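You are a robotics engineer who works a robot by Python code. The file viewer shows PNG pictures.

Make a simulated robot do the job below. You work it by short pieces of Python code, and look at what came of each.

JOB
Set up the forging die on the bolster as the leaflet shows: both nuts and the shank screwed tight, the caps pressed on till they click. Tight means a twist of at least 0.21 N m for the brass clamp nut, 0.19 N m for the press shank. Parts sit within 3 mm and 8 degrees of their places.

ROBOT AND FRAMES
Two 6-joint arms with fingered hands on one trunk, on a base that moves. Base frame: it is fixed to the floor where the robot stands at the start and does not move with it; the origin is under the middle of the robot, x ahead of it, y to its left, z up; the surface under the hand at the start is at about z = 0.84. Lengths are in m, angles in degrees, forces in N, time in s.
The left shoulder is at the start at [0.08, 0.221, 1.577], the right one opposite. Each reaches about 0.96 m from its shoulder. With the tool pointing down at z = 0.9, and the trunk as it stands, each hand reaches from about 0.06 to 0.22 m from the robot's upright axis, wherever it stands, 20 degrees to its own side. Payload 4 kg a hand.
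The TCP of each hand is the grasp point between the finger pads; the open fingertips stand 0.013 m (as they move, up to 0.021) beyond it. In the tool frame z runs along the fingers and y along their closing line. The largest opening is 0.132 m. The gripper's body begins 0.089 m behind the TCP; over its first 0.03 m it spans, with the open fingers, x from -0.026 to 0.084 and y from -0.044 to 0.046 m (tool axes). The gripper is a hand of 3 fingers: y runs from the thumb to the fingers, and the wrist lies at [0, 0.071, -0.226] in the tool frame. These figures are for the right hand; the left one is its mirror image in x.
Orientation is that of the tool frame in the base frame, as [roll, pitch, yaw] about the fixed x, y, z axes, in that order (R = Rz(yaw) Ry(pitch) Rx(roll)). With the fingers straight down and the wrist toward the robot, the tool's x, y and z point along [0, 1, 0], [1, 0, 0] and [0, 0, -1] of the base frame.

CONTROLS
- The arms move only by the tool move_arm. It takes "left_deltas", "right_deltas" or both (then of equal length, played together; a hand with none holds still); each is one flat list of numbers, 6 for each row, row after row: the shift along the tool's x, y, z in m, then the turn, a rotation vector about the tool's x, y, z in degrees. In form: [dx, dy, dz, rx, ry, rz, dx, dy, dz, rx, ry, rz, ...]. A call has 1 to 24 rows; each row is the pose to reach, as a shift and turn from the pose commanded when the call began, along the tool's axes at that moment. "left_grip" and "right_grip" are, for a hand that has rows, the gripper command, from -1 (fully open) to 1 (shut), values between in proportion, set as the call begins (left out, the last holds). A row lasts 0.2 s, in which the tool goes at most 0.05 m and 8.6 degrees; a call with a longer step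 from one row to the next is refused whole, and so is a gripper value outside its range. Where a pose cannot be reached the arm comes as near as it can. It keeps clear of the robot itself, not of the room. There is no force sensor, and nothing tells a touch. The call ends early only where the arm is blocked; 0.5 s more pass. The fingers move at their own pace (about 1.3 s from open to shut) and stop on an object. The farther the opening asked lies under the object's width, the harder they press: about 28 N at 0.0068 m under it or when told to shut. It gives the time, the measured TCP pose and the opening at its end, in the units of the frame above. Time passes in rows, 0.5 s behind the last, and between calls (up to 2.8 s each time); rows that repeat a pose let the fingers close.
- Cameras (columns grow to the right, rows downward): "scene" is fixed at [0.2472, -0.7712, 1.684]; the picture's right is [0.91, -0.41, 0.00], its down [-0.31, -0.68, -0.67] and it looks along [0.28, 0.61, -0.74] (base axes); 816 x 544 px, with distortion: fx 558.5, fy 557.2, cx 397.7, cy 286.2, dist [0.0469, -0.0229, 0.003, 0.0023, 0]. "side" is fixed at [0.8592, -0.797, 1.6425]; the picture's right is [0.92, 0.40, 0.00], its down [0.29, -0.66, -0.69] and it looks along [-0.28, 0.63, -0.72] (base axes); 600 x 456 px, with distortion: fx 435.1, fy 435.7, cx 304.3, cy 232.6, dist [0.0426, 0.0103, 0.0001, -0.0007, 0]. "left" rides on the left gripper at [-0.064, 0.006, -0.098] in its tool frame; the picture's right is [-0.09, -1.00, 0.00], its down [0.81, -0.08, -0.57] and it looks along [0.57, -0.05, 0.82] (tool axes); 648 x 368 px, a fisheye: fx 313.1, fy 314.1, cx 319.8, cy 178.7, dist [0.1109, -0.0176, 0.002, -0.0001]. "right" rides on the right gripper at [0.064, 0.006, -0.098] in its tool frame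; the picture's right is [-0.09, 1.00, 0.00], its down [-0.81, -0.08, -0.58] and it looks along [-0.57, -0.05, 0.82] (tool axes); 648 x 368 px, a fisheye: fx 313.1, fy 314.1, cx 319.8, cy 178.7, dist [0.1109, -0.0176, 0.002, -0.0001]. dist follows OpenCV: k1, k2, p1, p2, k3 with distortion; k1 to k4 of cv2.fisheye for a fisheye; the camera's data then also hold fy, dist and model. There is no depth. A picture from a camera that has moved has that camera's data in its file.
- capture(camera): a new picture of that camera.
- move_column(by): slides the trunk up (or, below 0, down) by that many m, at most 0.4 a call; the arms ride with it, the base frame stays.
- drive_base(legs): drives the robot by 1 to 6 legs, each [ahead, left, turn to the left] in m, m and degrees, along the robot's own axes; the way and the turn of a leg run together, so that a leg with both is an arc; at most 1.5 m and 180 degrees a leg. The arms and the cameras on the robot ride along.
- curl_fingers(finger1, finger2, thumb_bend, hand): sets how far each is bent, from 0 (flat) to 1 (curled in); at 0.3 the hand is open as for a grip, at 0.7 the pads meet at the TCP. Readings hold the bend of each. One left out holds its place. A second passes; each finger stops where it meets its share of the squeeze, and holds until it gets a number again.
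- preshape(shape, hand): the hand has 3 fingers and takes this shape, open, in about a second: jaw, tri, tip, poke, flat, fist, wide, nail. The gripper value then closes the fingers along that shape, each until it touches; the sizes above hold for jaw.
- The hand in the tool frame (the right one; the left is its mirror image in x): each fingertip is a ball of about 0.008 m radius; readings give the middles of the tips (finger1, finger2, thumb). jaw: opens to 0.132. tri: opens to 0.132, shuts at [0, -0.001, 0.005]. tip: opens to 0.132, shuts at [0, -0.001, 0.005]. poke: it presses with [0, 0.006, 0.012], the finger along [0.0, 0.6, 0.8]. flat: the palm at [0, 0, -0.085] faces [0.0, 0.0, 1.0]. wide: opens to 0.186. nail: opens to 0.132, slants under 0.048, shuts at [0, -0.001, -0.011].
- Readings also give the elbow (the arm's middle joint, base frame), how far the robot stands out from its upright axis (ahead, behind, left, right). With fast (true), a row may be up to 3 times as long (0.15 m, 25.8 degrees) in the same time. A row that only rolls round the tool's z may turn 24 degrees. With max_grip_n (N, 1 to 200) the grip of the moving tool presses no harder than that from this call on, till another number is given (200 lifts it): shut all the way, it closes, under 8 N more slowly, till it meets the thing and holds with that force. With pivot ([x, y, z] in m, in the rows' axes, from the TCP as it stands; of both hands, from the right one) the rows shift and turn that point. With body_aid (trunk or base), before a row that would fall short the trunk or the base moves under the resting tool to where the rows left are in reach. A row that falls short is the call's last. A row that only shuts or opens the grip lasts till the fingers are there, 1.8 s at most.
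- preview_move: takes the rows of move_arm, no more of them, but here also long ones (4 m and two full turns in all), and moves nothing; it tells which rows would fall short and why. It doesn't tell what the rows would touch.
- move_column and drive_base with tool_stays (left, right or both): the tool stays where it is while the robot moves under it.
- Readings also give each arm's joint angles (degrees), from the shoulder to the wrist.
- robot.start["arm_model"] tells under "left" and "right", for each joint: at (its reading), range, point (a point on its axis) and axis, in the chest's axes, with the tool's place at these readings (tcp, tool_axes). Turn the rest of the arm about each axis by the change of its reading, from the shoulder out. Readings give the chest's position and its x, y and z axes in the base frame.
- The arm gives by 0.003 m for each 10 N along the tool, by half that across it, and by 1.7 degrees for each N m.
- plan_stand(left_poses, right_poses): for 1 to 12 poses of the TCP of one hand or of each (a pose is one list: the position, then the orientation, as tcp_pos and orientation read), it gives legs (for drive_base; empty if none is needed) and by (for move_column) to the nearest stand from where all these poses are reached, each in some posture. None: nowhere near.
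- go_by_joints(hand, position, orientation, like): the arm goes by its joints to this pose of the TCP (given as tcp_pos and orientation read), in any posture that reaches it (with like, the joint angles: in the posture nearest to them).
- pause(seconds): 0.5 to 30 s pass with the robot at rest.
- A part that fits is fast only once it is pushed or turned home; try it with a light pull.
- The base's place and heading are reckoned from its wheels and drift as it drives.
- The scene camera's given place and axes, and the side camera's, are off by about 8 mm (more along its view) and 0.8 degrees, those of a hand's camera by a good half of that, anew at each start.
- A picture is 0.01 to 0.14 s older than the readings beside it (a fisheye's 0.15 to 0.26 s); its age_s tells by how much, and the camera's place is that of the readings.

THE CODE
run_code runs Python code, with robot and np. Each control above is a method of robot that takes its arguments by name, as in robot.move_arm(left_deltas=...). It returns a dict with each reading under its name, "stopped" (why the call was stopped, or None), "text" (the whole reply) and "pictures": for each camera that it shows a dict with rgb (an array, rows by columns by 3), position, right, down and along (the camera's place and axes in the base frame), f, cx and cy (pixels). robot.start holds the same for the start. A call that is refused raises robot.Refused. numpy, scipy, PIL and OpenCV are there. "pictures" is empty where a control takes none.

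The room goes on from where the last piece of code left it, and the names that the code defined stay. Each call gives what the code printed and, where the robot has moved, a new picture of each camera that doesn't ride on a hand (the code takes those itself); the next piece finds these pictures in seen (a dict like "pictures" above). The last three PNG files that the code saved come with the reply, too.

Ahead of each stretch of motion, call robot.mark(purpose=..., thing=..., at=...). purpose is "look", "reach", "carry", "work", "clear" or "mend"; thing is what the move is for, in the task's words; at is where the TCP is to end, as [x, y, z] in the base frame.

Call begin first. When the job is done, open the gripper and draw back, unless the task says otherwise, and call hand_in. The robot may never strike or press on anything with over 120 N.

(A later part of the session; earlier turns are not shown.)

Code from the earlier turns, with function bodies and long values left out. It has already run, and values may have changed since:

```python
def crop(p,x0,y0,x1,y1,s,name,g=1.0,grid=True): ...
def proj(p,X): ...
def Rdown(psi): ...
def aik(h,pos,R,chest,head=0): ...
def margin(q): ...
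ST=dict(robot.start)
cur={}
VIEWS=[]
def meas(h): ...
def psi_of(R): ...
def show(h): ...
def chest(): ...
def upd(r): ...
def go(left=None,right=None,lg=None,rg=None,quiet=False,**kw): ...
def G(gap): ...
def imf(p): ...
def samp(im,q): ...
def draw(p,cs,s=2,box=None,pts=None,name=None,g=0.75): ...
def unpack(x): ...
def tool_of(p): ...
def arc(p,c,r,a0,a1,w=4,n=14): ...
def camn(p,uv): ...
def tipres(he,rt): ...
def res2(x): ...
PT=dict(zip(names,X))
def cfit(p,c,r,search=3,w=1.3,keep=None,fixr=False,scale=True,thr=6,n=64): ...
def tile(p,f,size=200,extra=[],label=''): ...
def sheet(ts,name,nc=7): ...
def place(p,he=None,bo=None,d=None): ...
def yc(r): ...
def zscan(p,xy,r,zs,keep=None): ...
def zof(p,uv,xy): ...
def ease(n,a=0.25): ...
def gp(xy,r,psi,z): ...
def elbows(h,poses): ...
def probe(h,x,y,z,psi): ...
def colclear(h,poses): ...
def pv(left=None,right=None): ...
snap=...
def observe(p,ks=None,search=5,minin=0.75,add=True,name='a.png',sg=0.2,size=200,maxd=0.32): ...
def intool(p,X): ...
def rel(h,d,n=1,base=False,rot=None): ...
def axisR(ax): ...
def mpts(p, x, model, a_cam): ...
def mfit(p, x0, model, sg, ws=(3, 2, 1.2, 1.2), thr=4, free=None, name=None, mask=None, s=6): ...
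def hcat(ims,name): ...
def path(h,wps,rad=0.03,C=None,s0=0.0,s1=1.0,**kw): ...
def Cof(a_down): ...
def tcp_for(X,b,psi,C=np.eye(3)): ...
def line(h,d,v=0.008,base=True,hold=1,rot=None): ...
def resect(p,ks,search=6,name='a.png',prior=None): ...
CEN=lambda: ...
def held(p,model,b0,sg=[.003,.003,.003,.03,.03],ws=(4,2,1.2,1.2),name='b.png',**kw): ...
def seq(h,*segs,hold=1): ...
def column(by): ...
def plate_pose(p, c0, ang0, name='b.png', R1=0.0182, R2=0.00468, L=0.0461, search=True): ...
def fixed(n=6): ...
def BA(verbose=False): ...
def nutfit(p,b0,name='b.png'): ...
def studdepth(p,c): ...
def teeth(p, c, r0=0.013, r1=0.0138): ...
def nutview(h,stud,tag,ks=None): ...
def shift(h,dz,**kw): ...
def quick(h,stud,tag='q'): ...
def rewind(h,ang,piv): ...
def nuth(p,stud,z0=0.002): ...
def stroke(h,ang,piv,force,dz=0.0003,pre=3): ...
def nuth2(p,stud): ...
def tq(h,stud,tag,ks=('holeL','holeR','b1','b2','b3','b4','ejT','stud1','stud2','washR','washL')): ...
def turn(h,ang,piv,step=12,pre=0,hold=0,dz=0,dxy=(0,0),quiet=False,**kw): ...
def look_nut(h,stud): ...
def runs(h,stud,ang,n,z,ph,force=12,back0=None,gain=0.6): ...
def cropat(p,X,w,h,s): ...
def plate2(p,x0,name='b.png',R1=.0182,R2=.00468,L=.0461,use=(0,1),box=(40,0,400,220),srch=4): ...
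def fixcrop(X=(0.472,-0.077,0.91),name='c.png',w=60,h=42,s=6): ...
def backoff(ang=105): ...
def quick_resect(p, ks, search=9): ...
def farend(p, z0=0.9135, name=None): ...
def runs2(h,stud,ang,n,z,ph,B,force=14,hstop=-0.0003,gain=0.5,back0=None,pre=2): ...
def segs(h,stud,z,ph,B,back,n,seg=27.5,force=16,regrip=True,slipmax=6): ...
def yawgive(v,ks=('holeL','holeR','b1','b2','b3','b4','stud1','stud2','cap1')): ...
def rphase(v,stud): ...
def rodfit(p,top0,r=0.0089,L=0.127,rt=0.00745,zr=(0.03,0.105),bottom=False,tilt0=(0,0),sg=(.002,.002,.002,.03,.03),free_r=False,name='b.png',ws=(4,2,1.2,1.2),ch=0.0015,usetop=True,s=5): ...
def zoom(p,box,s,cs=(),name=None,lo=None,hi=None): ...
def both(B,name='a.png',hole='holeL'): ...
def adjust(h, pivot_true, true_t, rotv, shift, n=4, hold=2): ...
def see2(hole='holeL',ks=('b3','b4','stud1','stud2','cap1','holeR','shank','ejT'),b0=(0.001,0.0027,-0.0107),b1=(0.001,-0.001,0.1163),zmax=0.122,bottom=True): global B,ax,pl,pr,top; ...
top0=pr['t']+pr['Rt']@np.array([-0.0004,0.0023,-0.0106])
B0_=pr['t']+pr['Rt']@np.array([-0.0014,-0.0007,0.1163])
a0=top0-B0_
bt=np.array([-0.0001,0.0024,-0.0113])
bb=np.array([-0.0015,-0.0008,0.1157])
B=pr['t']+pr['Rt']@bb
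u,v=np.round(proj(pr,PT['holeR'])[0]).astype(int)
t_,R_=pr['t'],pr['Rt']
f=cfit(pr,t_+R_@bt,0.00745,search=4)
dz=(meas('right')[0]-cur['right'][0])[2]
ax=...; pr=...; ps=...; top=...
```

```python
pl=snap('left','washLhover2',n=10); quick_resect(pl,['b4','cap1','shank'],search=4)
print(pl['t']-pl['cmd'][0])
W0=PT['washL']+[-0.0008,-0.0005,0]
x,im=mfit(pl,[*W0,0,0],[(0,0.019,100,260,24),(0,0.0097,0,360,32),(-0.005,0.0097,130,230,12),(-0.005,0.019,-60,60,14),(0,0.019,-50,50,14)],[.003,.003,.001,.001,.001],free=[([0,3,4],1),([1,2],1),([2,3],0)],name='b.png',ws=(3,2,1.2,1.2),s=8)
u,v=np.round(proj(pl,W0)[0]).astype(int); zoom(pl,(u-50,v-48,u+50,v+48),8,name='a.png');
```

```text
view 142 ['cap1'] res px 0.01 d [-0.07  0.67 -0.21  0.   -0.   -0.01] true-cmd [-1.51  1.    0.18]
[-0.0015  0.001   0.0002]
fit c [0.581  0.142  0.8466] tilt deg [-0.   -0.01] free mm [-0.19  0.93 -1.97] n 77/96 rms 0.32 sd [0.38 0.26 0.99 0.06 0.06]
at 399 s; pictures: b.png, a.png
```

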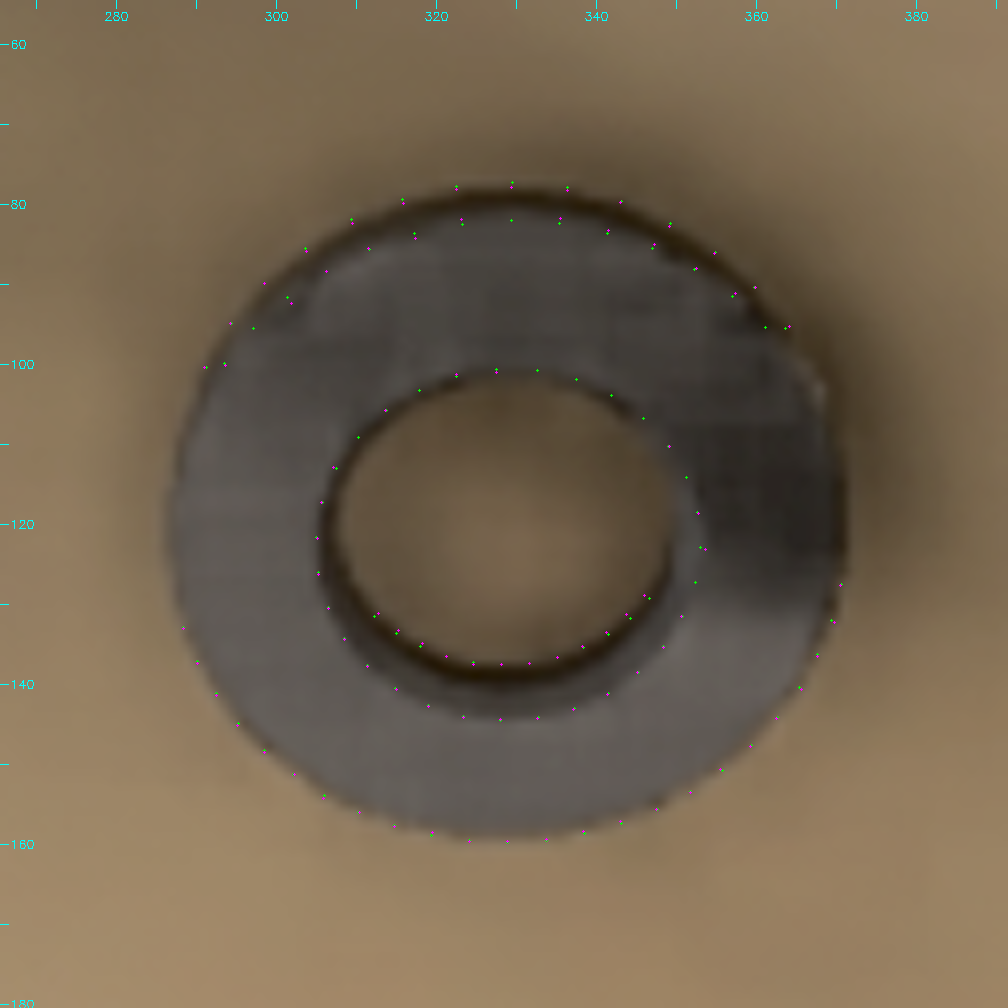

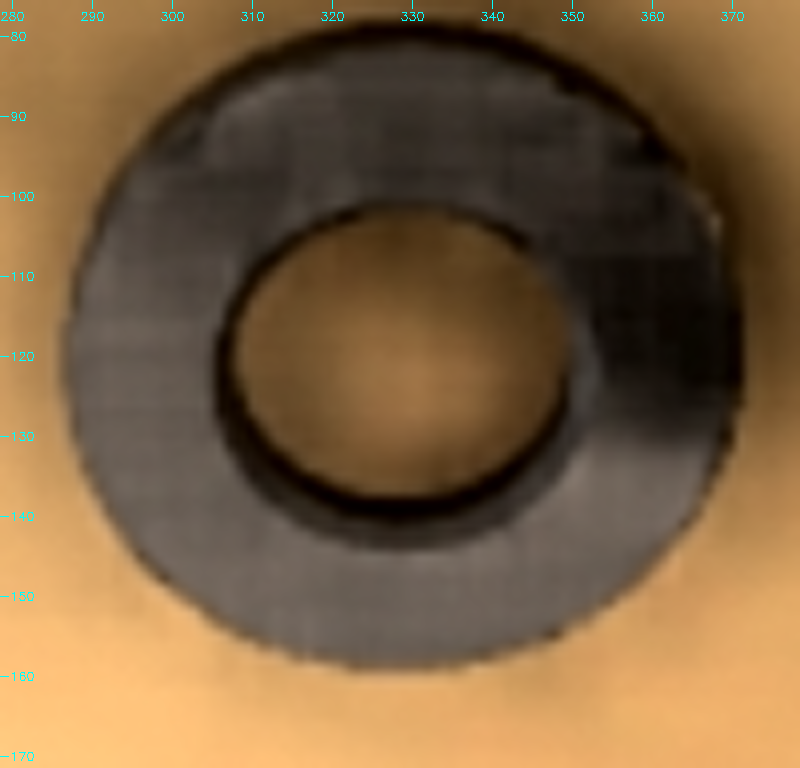

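```python
robot.mark(purpose='reach',thing='left spring washer',at=[0.582,0.142,0.855])
r=upd(robot.preshape(shape='nail',hand='left')); show('left')
pl=snap('left','nailopen'); crop(pl,0,0,648,368,2,'a.png',grid=False); print(r['text'])
```

```text
left tcp [0.5804 0.1412 0.886 ] ori [-180.0, 0.0, -155.0] psi 115.0 gap 0.1321 d_cmd [-1.6 -0.3  0. ] q [-2.5, -12.2, 0.0, 93.4, 38.8, -65.7, 105.9] tips [[-0.0122, 0.0729, 0.006], [0.0119, 0.0728, 0.0062], [-0.0005, -0.0735, 0.0045]] bend [0.31, 0.3, 0.3]
clock: 399.8
left_tcp_pos: [0.5804, 0.1412, 0.886]
left_orientation: [-180.0, 0.0, -155.0]
left_finger_gap: 0.1321
left_shape: nail
left_bend: [0.31, 0.3, 0.3]
left_fingertips: [[-0.0122, 0.0729, 0.006], [0.0119, 0.0728, 0.0062], [-0.0005, -0.0735, 0.0045]]
left_joint angles: [-2.5, -12.2, 0.0, 93.4, 38.8, -65.7, 105.9]
left_elbow: [0.2172, 0.2222, 1.2011]
right_tcp_pos: [0.4877, -0.1587, 0.9626]
right_orientation: [178.8, -0.4, -12.0]
right_finger_gap: 0.0093
right_shape: jaw
right_bend: [0.69, 0.68, 0.67]
right_fingertips: [[0.0124, 0.0097, 0.0054], [-0.0117, 0.0117, 0.0036], [0.0003, -0.0125, 0.0031]]
right_joint angles: [0.0, -26.2, 0.0, 116.9, 38.0, -82.7, 99.4]
right_elbow: [0.127, -0.2249, 1.2224]
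trunk travel left (down, up): [-0.829, 0.011]
robot x, y, heading: [0.1794, -0.0021, 0.2]
stands out: [0.483, 0.29, 0.296, 0.292]
chest position: [0.1815, -0.002, 1.5753]
chest axes: [[1.0, -0.0006, -0.0006], [0.0006, 1.0, -0.0001], [0.0006, 0.0001, 1.0]]
at 400 s; pictures: scene, side, a.png
```

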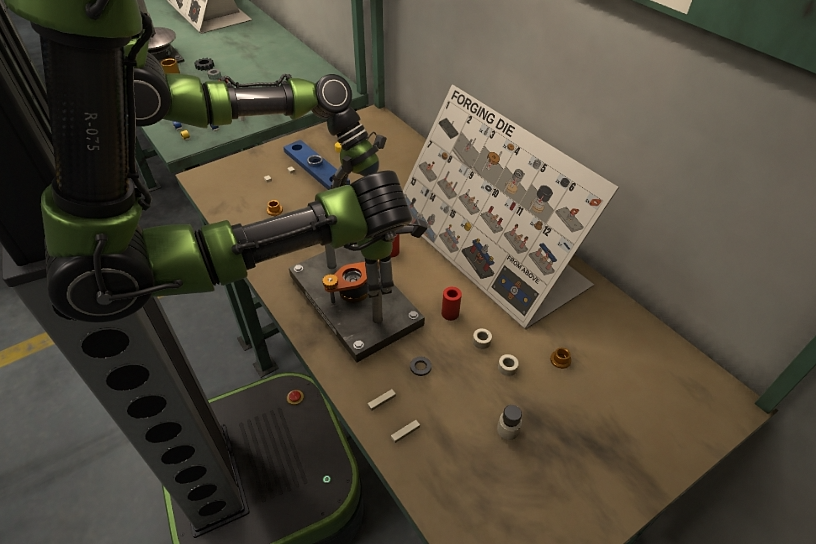

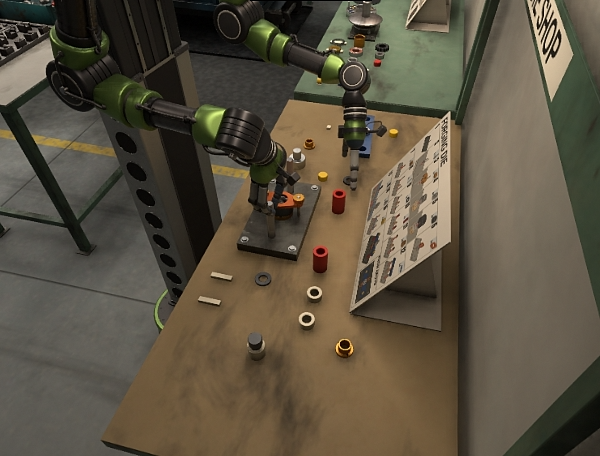

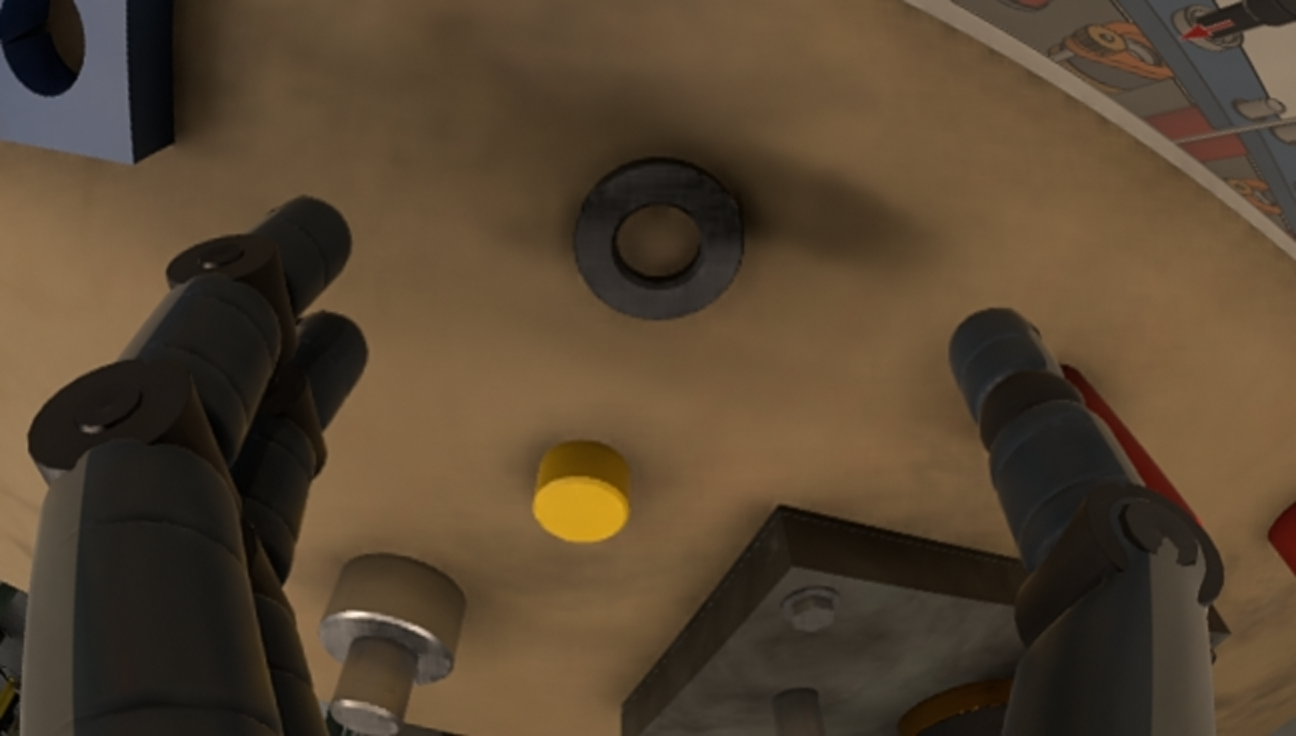

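```python
cz=ST['chest position'][2]
def scan(h,xy,z,psis):
    c_,hd=chest(); out=[]
    for a in psis:
        q=aik(h,[*xy,z],Rdown(a),c_,hd); m=margin(q); cc=colclear(h,[(np.array([*xy,z]),Rdown(a))])[0]
        out.append('%d:%.0f/%.3f'%(a,m,cc) if m>2 else '%d:-'%a)
    print(h,np.round(xy,3),z,' '.join(out))
for z in (0.89,1.0): scan('left',PT['holeL'][:2],z,range(20,160,10))
for z in (0.89,1.0): scan('right',PT['holeR'][:2],z,range(200,310,10))
for z in (0.855,1.0): scan('right',PT['washR'][:2],z,range(180,300,10))
for z in (0.89,1.05): scan('right',PT['sprR'][:2],z,range(180,300,10))
for z in (0.89,1.05): scan('left',PT['sprL'][:2],z,range(20,160,10))
scan('left',PT['holeL'][:2],1.05,range(20,160,10)); scan('right',PT['holeR'][:2],1.05,range(200,310,10))
```

```text
left [0.458 0.007] 0.89 20:10/0.169 30:15/0.167 40:20/0.166 50:26/0.165 60:33/0.165 70:40/0.166 80:47/0.169 90:47/0.173 100:46/0.178 110:35/0.185 120:19/0.191 130:- 140:4/0.202 150:23/0.205
left [0.458 0.007] 1.0 20:- 30:- 40:6/0.165 50:12/0.165 60:19/0.165 70:26/0.168 80:29/0.171 90:28/0.177 100:27/0.183 110:26/0.191 120:13/0.198 130:- 140:- 150:16/0.214
right [ 0.486 -0.161] 0.89 200:3/0.151 210:24/0.140 220:37/0.130 230:38/0.122 240:40/0.117 250:41/0.113 260:38/0.113 270:31/0.115 280:25/0.119 290:19/0.124 300:13/0.130
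right [ 0.486 -0.161] 1.0 200:- 210:17/0.143 220:21/0.132 230:21/0.123 240:22/0.117 250:23/0.113 260:24/0.112 270:18/0.112 280:11/0.115 290:5/0.120 300:-
right [ 0.519 -0.273] 0.855 180:17/0.087 190:36/0.083 200:44/0.082 210:45/0.085 220:47/0.090 230:46/0.098 240:39/0.108 250:32/0.118 260:26/0.129 270:21/0.140 280:16/0.150 290:11/0.159
right [ 0.519 -0.273] 1.0 180:9/0.079 190:23/0.072 200:24/0.068 210:25/0.068 220:26/0.072 230:27/0.079 240:21/0.088 250:14/0.099 260:7/0.110 270:- 280:- 290:-
right [ 0.625 -0.188] 0.89 180:- 190:- 200:18/0.151 210:33/0.153 220:46/0.157 230:54/0.164 240:47/0.172 250:40/0.181 260:34/0.191 270:28/0.202 280:22/0.213 290:16/0.223
right [ 0.625 -0.188] 1.05 180:- 190:- 200:10/0.149 210:22/0.152 220:29/0.156 230:30/0.162 240:25/0.170 250:19/0.180 260:13/0.190 270:7/0.200 280:- 290:-
left [0.594 0.016] 0.89 20:7/0.240 30:11/0.233 40:15/0.226 50:20/0.218 60:26/0.210 70:32/0.201 80:38/0.193 90:45/0.186 100:51/0.179 110:51/0.174 120:39/0.171 130:24/0.169 140:8/0.168 150:-
left [0.594 0.016] 1.05 20:- 30:- 40:- 50:- 60:5/0.207 70:11/0.199 80:17/0.191 90:23/0.184 100:29/0.178 110:33/0.174 120:26/0.170 130:15/0.168 140:3/0.167 150:-
left [0.458 0.007] 1.05 20:- 30:- 40:- 50:6/0.165 60:12/0.165 70:19/0.167 80:21/0.170 90:20/0.175 100:19/0.181 110:18/0.188 120:11/0.196 130:- 140:- 150:14/0.211
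right [ 0.486 -0.161] 1.05 200:- 210:12/0.143 220:12/0.132 230:13/0.123 240:14/0.117 250:15/0.113 260:17/0.112 270:11/0.113 280:4/0.117 290:- 300:-
at 400 s; pictures: none, as the robot has not moved
```

```python
p0=cur['right'][0]; gr=gp(PT['washR'][:2],0.0188,232,0.886)
pr_=line('right',[0,0,0.0035],hold=1); c0_=cur['right']; cur['right']=pr_[-1]
pr_+=path('right',[(p0[0],p0[1],1.008,256),(gr[0],gr[1]+0.01,1.0,238),(gr[0],gr[1],0.93,232),gr],rad=[0.02,0.06,0.02],a=0.2,s0=0.1,s1=0.7); cur['right']=c0_; pr_+=[pr_[-1]]*2
print(np.round([[*q,psi_of(R)] for q,R in pr_],3))
pl=VIEWS[-1]; f=cfit(pl,np.r_[PT['washL'][:2],0.846],0.0106,search=5); b=intool(pl,f['c']); print(b,f['r'],f['inl'],pl['t']-pl['cmd'][0])
pl_=line('left',[b[0],b[1]-0.0009,0.022],v=0.007,base=False,hold=2); pl_=[cur['left']]*(len(pr_)-len(pl_))+pl_
if pv(pl_,pr_):
    robot.mark(purpose='reach',thing='left spring washer',at=[float(pl_[-1][0][0]),float(pl_[-1][0][1]),0.854])
    go(pl_,pr_,lg=G(0.046),rg=G(0.046))
    pl=snap('left','washLlow',n=6); f=cfit(pl,f['c'],0.0106,search=5); b=intool(pl,f['c']); print(b,f['r'],f['inl'],pl['t']-pl['cmd'][0]); draw(pl,[(f['c'],f['r'])],2,None,name='a.png')
    pr=snap('right','washRhover',n=6); draw(pr,[(PT['washR'],0.0106)],2,None,name='b.png')
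```

```text
[[  0.486  -0.159   0.962 257.985]
 [  0.486  -0.159   0.962 257.985]
 [  0.486  -0.159   0.99  256.746]
 [  0.496  -0.19    1.006 250.538]
 [  0.509  -0.231   1.001 243.345]
 [  0.519  -0.264   0.977 236.334]
 [  0.52   -0.272   0.934 232.637]
 [  0.52   -0.273   0.899 232.   ]
 [  0.52   -0.273   0.886 232.   ]
 [  0.52   -0.273   0.886 232.   ]
 [  0.52   -0.273   0.886 232.   ]]
[ 0.0007 -0.0007  0.0404] 0.010353556144953344 0.765625 [-0.0013  0.0002  0.0004]
left rows 11 min margin 49.1 at 0 step 0.007 0.0 jump 2
   column 0.148 elbow z 1.200
right rows 11 min margin 23.4 at 3 step 0.043 7.2 jump 9
   column 0.083 elbow z 1.209
every row is in reach
left tcp [0.5825 0.1401 0.8645] ori [-180.0, 0.0, -155.0] psi 115.0 gap 0.0454 d_cmd [0.5 0.3 0.5] q [-2.8, -11.1, 0.0, 88.6, 39.9, -62.7, 103.5] tips [[-0.0116, 0.0312, -0.01], [0.012, 0.0311, -0.0103], [-0.0007, -0.0317, -0.0121]] bend [0.6, 0.6, 0.48]
right tcp [ 0.52   -0.2724  0.8885] ori [179.8, -0.1, -37.9] psi 232.1 gap 0.0462 d_cmd [0.4 0.3 2.5] q [25.8, -19.8, 0.0, 100.0, 40.4, -74.6, 92.8] tips [[0.012, 0.0312, 0.0053], [-0.0125, 0.0313, 0.0051], [-0.0001, -0.0323, 0.0042]] bend [0.56, 0.56, 0.56]
[-0.0003  0.0008  0.0183] 0.010309733183404638 0.65625 [0.0004 0.0015 0.0003]
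at 402 s; pictures: scene, side, a.png, b.png
```

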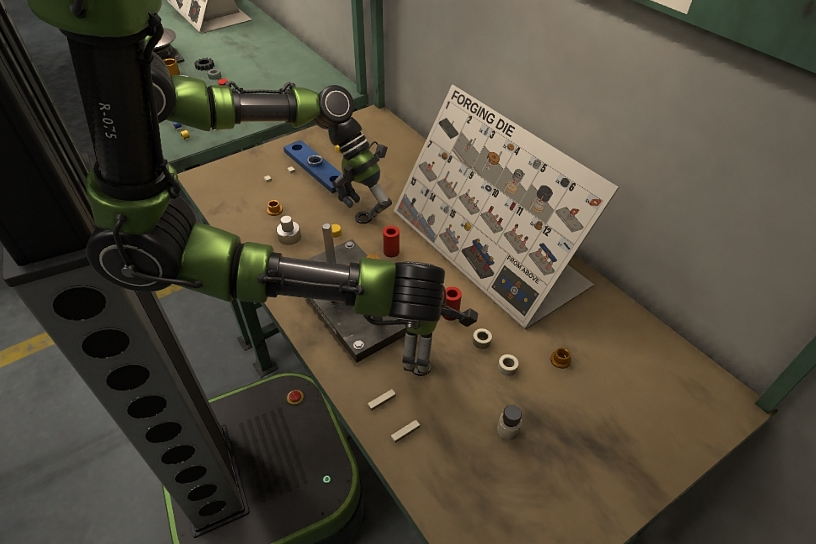

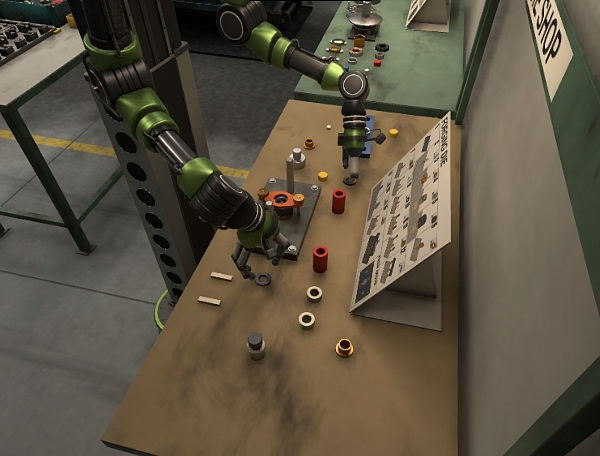

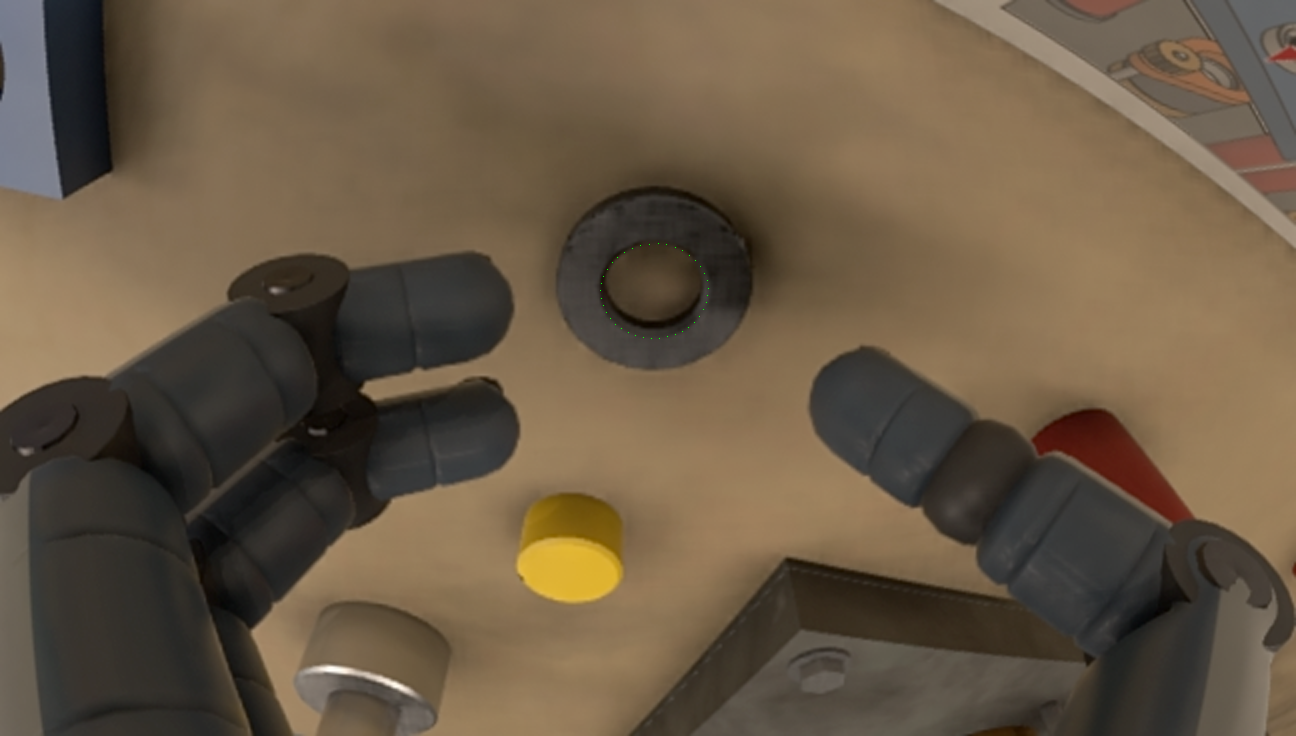

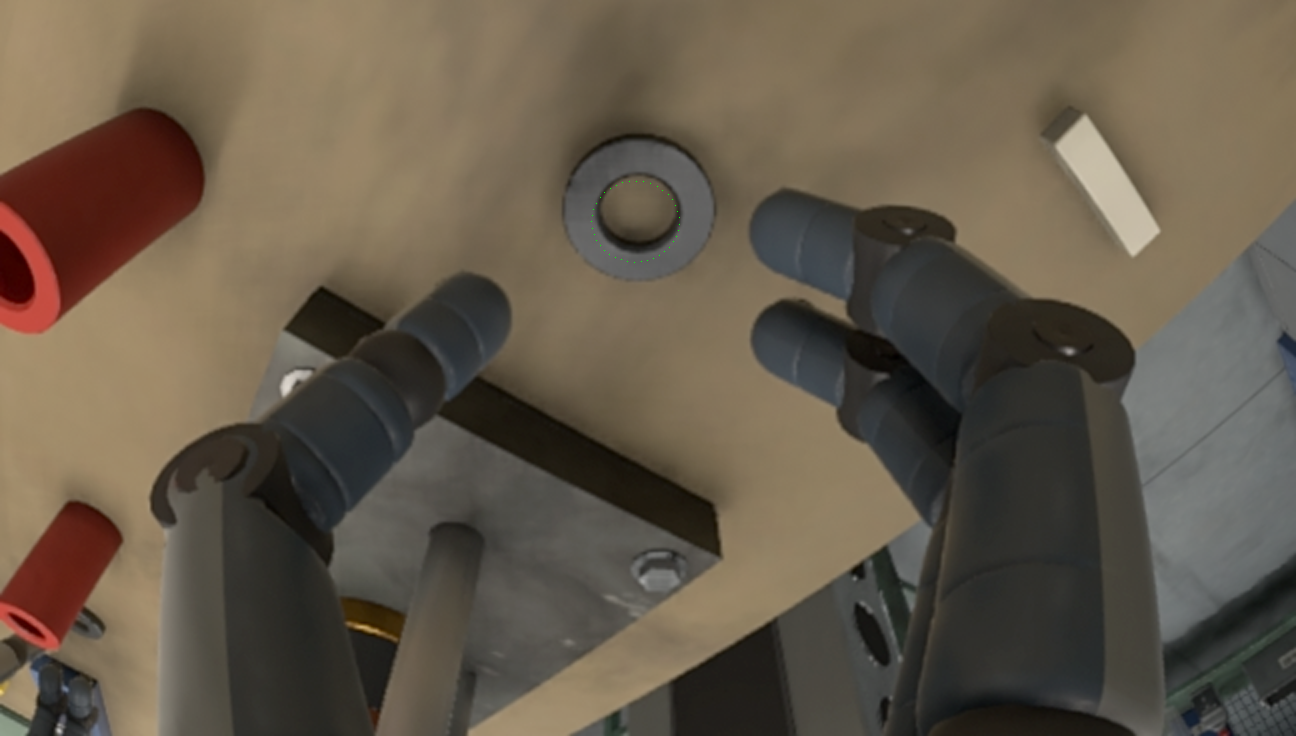

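```python
ps=seq('left',([0,0,-0.021],0.007),([0,0,-0.0053],0.0025),hold=2); go(left=ps)
pl=snap('left','washLdown',n=6); f=cfit(pl,np.r_[f['c'][:2],0.846],0.0188,search=5); b=intool(pl,f['c']); print(b,f['r'],f['inl'],pl['t']-pl['cmd'][0]); draw(pl,[(f['c'],f['r'])],2,None,name='a.png')
S,D=fixcrop([0.582,0.142,0.86],w=35,h=30,s=10)
```

```text
left tcp [0.581  0.1411 0.8386] ori [-179.9, 0.0, -155.0] psi 115.0 gap 0.0456 d_cmd [-1.   1.3  0.9] q [-2.9, -9.6, 0.0, 82.6, 41.6, -59.2, 100.1] tips [[-0.0116, 0.0312, -0.01], [0.012, 0.0311, -0.0103], [-0.0007, -0.0317, -0.0121]] bend [0.6, 0.6, 0.48]
[-0.0006  0.0017 -0.0069] 0.02023002008177278 0.421875 [-0.0014  0.0001  0.0014]
at 404 s; pictures: scene, side, a.png, c.png
```

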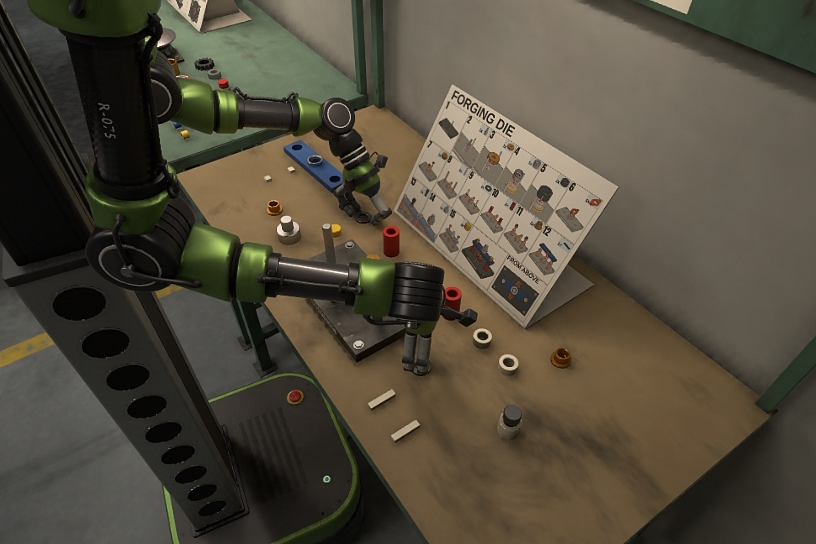

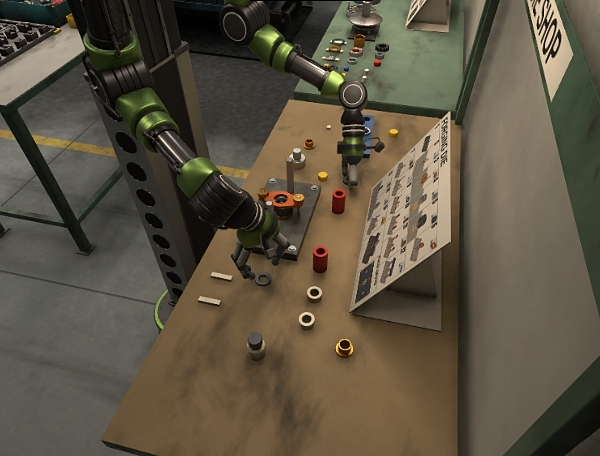

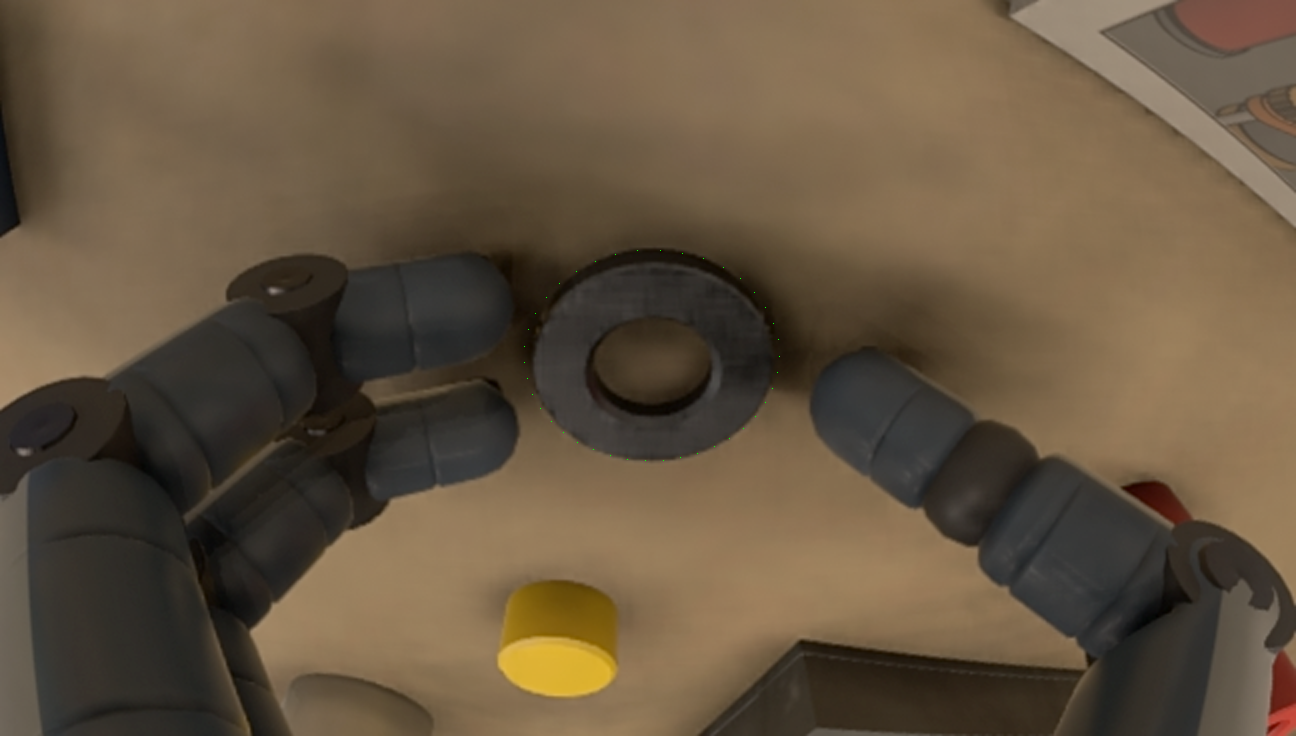

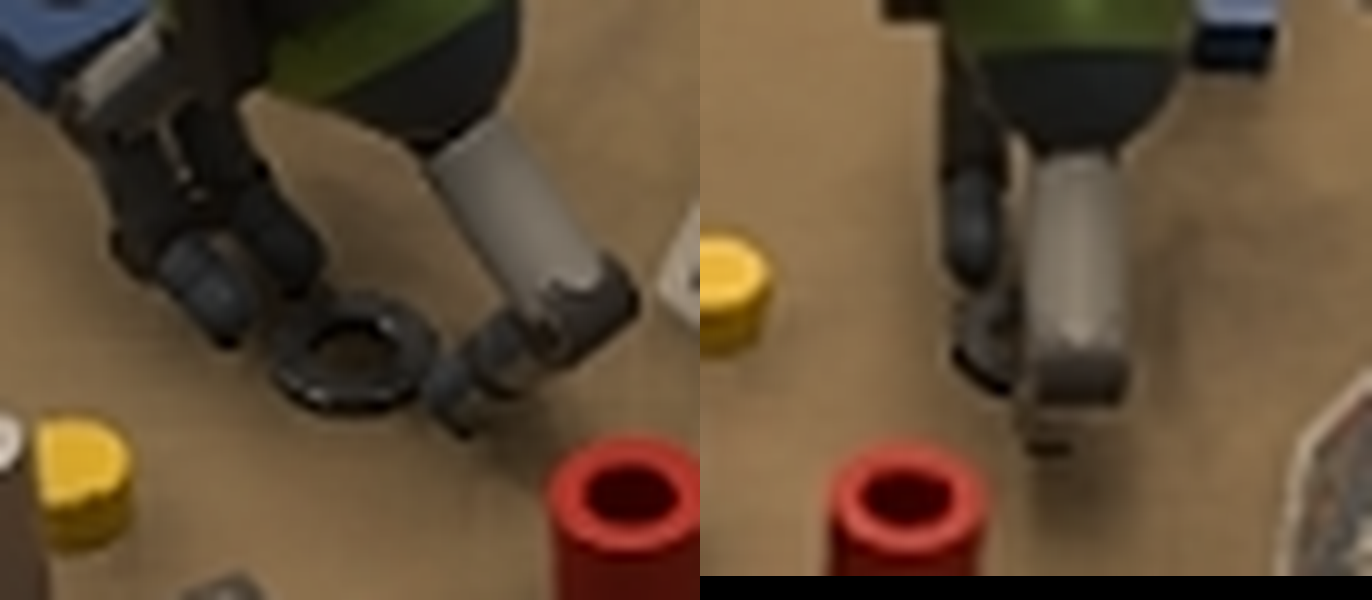

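```python
ps=line('left',[0,0,-0.0015],hold=5); go(left=ps,lg=1.0,max_grip_n=5)
pl=snap('left','washLgrip',n=6)
WM=[(0,0.0185,110,250,20),(0,0.0105,0,360,32),(-0.0038,0.0188,-50,50,14)]
c,axw,xw=held(pl,WM,[0,0.001,-0.0085],sg=[.003,.003,.002,.03,.03]); crop(pl,0,0,648,368,2,'a.png',grid=False); print(pl['t']-pl['cmd'][0])
```

```text
left tcp [0.5827 0.1376 0.8383] ori [-179.7, 0.2, -155.1] psi 114.9 gap 0.0294 d_cmd [ 0.7 -2.2  2.1] q [-2.8, -9.6, 0.0, 82.5, 41.8, -59.1, 99.9] tips [[-0.012, 0.0226, -0.0111], [0.0121, 0.0219, -0.0111], [0.0, -0.0229, -0.0121]] bend [0.67, 0.67, 0.48]
fit c [0.5815 0.1382 0.8448] tilt deg [0.87 1.22] free mm [] n 36/66 rms 0.44 sd [0.34 0.18 0.57 0.86 0.57]
in tool [ 0.64  0.21 -6.88] axis [-0.0257  0.0077 -0.9996]
[ 0.0002 -0.0015  0.0018]
at 405 s; pictures: scene, side, b.png, a.png
```

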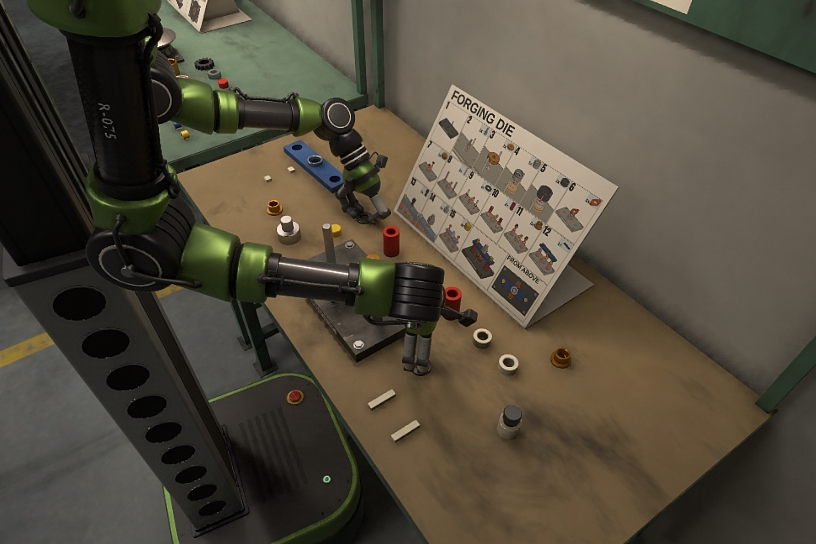

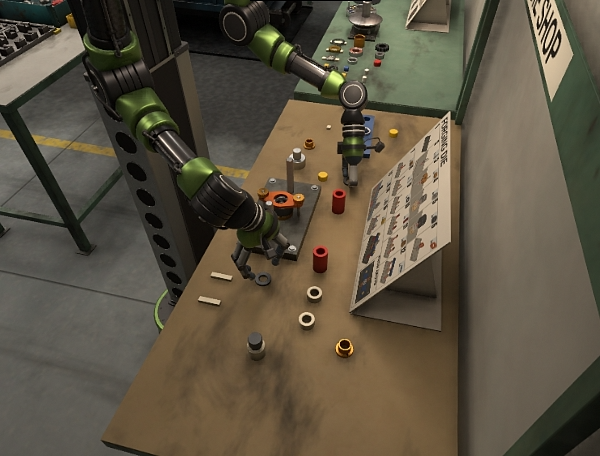

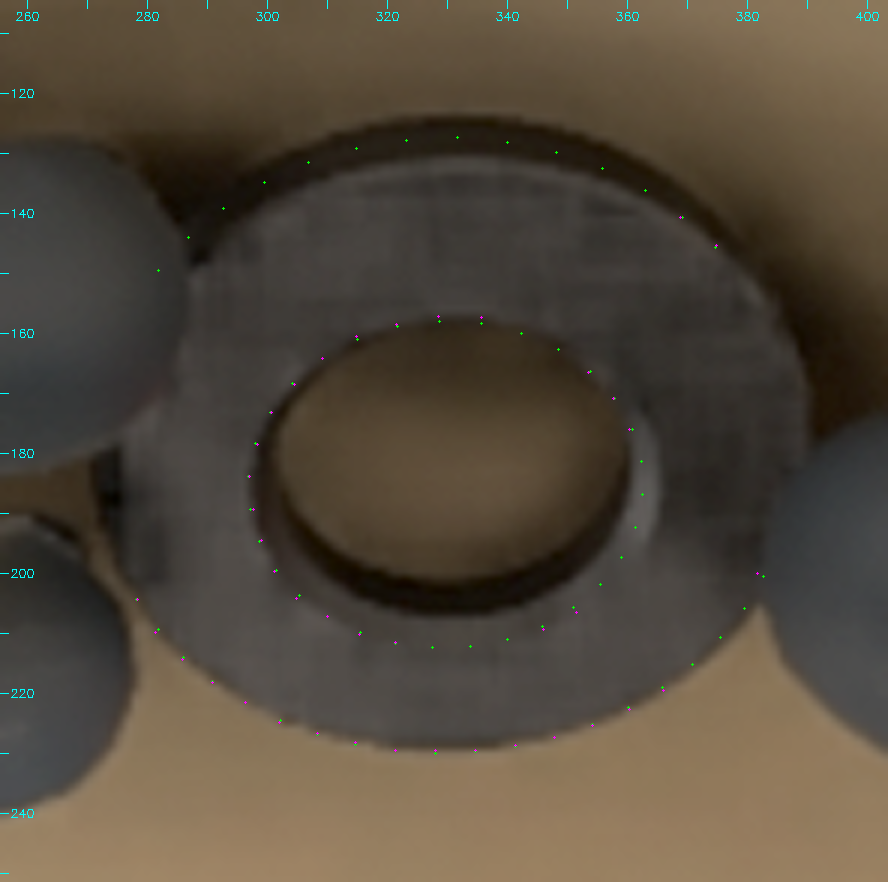

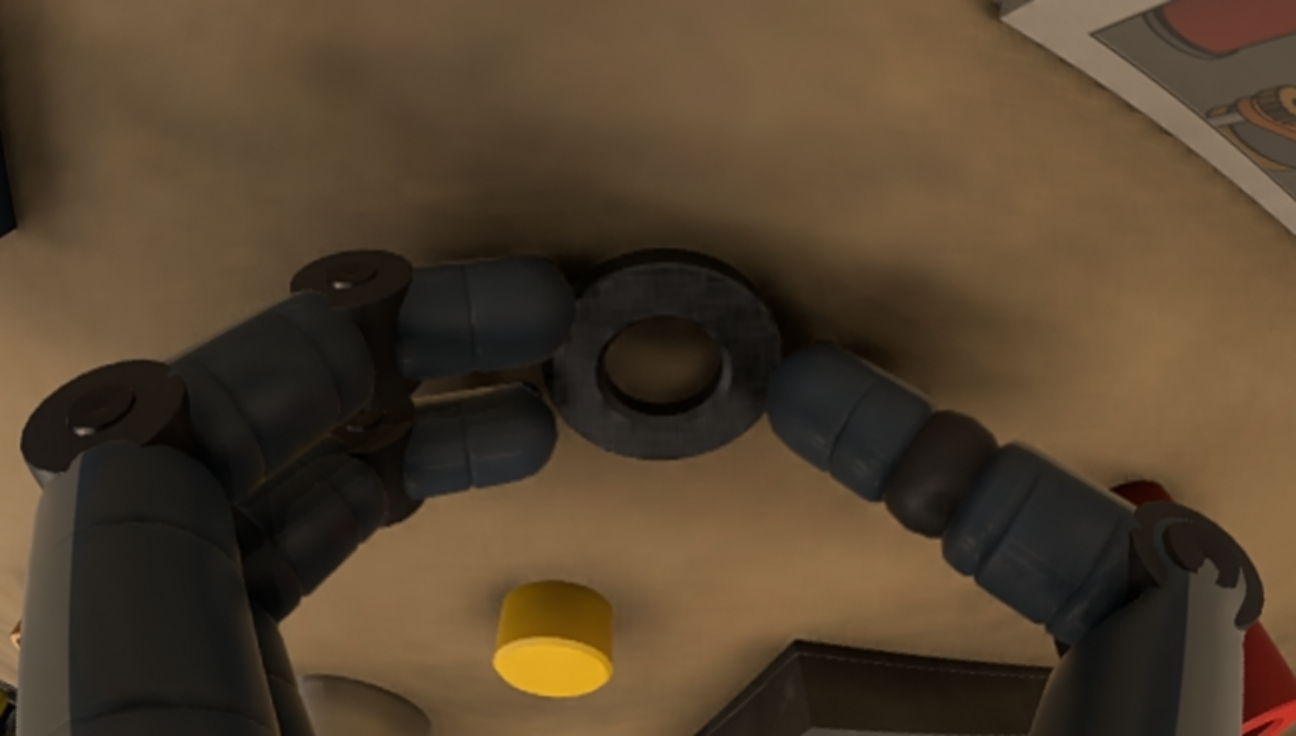

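```python
M0=[(-0.0008,0.0189,115,245,22),(-0.0002,0.0107,-55,55,14),(-0.0015,0.0094,130,230,14),(-0.005,0.0094,130,230,14),(-0.0052,0.0189,-40,55,16),(-0.0005,0.0186,-35,50,14),(-0.003,0.0094,-100,-80,4),(-0.003,0.0094,80,100,4)]
c0w=pl['t']+pl['Rt']@np.array([0.0003,0.0002,-0.0078])
x,im=mfit(pl,[*c0w,0,0],M0,[.002,.002,.0003,.0005,.0005],free=[(0,0),(1,0),(2,0),(3,0),(4,0),(5,0),([2,3,6,7],1)],name='b.png',ws=(2.5,1.5,1.2,1.2),s=7)
WM=[list(m) for m in M0]
for i in range(6): WM[i][0]+=x[5+i]
for i in (2,3,6,7): WM[i][1]+=x[11]
print(WM,intool(pl,x[:3])); bW=intool(pl,x[:3])
robot.mark(purpose='carry',thing='left spring washer',at=[0.458,0.007,0.893])
ps=rel('left',[0,0,0.024],3,base=True); go(left=ps)
pl=snap('left','washLlift',n=6); c,axw,xw=held(pl,WM,bW,sg=[.002,.002,.003,.06,.06],name='a.png')
```

```text
fit c [0.5827 0.1384 0.8458] tilt deg [ 0. -0.] free mm [ 0.95  0.71  0.79  0.79  0.06 -0.38  0.07] n 90/102 rms 0.25 sd [0.35 0.24 0.29 0.03 0.03]
[[np.float64(0.0001521190092618306), 0.0189, 115, 245, 22], [np.float64(0.0005144643007340428), 0.0107, -55, 55, 14], [np.float64(-0.0007122278411481731), np.float64(0.0094706359959445), 130, 230, 14], [np.float64(-0.004205122117228266), np.float64(0.0094706359959445), 130, 230, 14], [np.float64(-0.005144094789975305), 0.0189, -40, 55, 16], [np.float64(-0.0008814916114688383), 0.0186, -35, 50, 14], [-0.003, np.float64(0.0094706359959445), -100, -80, 4], [-0.003, np.float64(0.0094706359959445), 80, 100, 4]] [-0.0005 -0.0001 -0.0079]
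left tcp [0.5816 0.1404 0.8605] ori [-179.9, -0.1, -155.2] psi 114.8 gap 0.0271 d_cmd [-0.4  0.6  0.3] q [-2.9, -11.0, 0.0, 87.8, 40.1, -62.1, 103.1] tips [[-0.012, 0.0203, -0.0119], [0.0128, 0.0203, -0.0118], [-0.0007, -0.0222, -0.0132]] bend [0.68, 0.68, 0.48]
fit c [0.5803 0.1386 0.8645] tilt deg [ 3.02 -0.08] free mm [] n 26/102 rms 0.51 sd [0.26 0.16 0.47 0.8  0.83]
in tool [ 1.24 -1.09 -3.67] axis [-0.0464 -0.0251 -0.9986]
at 406 s; pictures: scene, side, b.png, a.png
```

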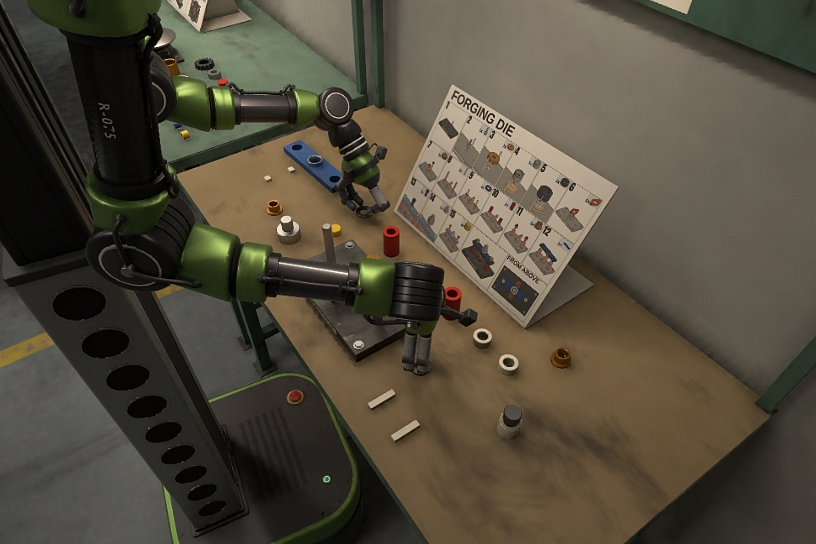

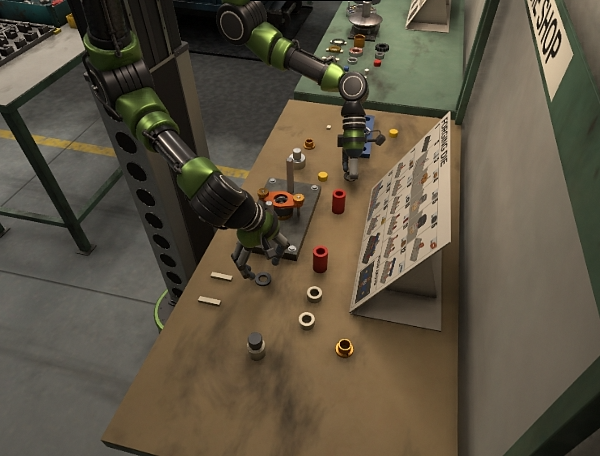

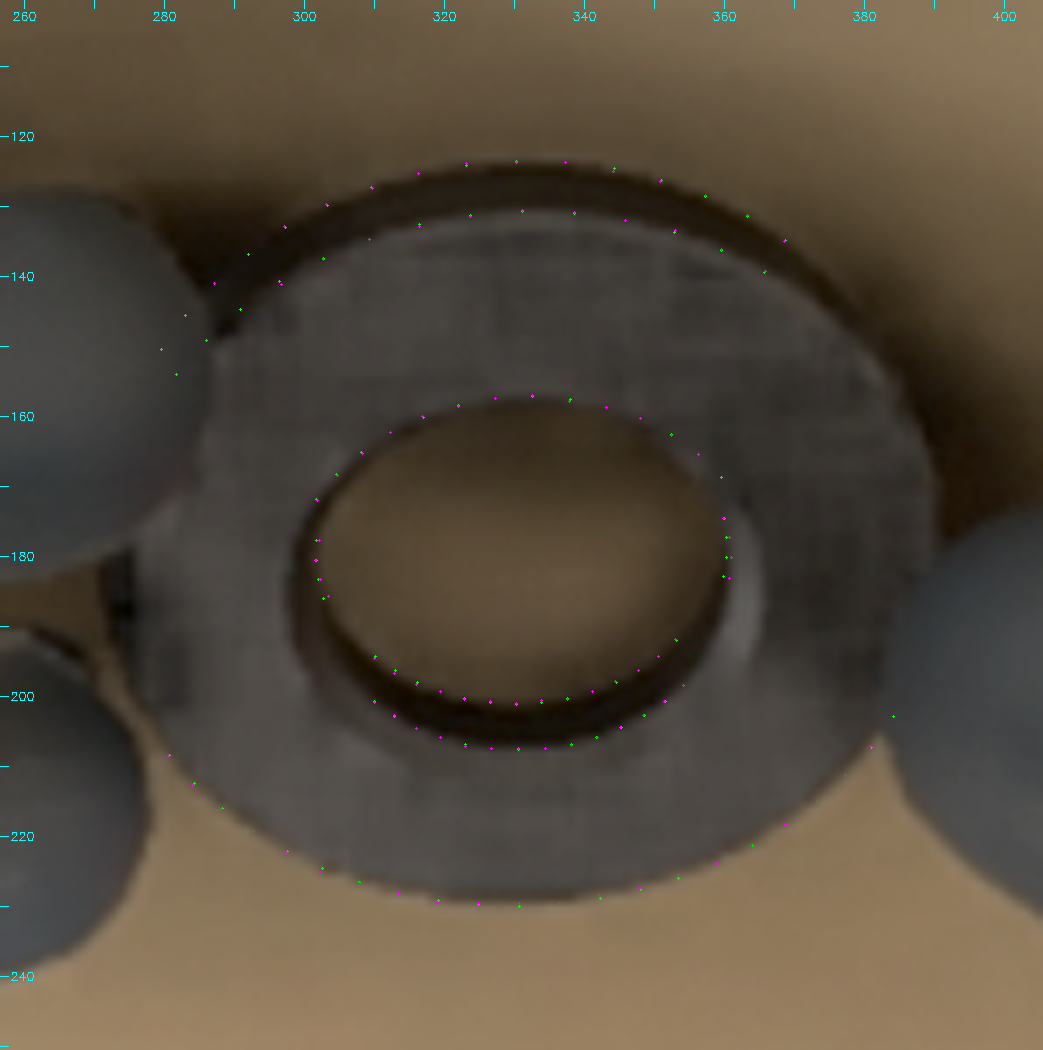

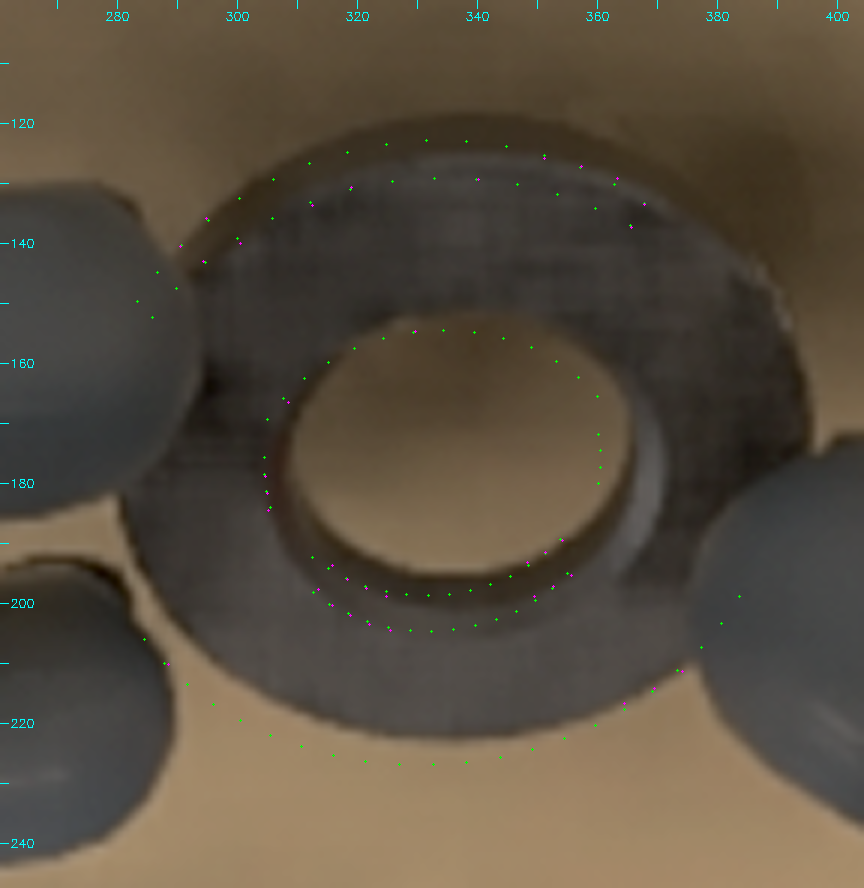

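```python
def held_ms(p,model,b0,sg=[.002,.002,.003,.06,.06],span=0.003,step=0.001,name='b.png',ws=(2.5,1.5,1.2,1.2),zs=(0,)):
    im=imf(p); t,R=p['t'],p['Rt']; ax=-R[:,2]; best=None
    for dz in zs:
      for dx in np.arange(-span,span+1e-9,step/2):
        for dy in np.arange(-span,span+1e-9,step/2):
            b=np.array(b0)+[dx,dy,dz]; x=np.r_[t+R@b,ax[0]/ax[2],ax[1]/ax[2]]; d=p['position']-x[:3]; q,N=mpts(p,x,model,np.arctan2(d[1],d[0]))
            sc=np.minimum(np.linalg.norm(samp(im,q+N)-samp(im,q-N),axis=-1),25).mean()
            if best is None or sc>best[0]: best=(sc,b)
    return held(p,model,best[1],sg=sg,name=name,ws=ws)
c,axw,xw=held_ms(pl,WM,[-0.001,-0.002,-0.006],zs=(-0.001,0,0.001,0.002)); bW=intool(pl,c); aW=pl['Rt'].T@axw
S,D=fixcrop([0.582,0.142,0.87],w=35,h=30,s=10)
```

```text
fit c [0.5828 0.1383 0.8654] tilt deg [ 0.98 -0.35] free mm [] n 80/102 rms 0.28 sd [0.14 0.09 0.26 0.41 0.41]
in tool [-0.9  -2.37 -4.53] axis [-0.012  -0.0144 -0.9998]
at 406 s; pictures: b.png, c.png
```

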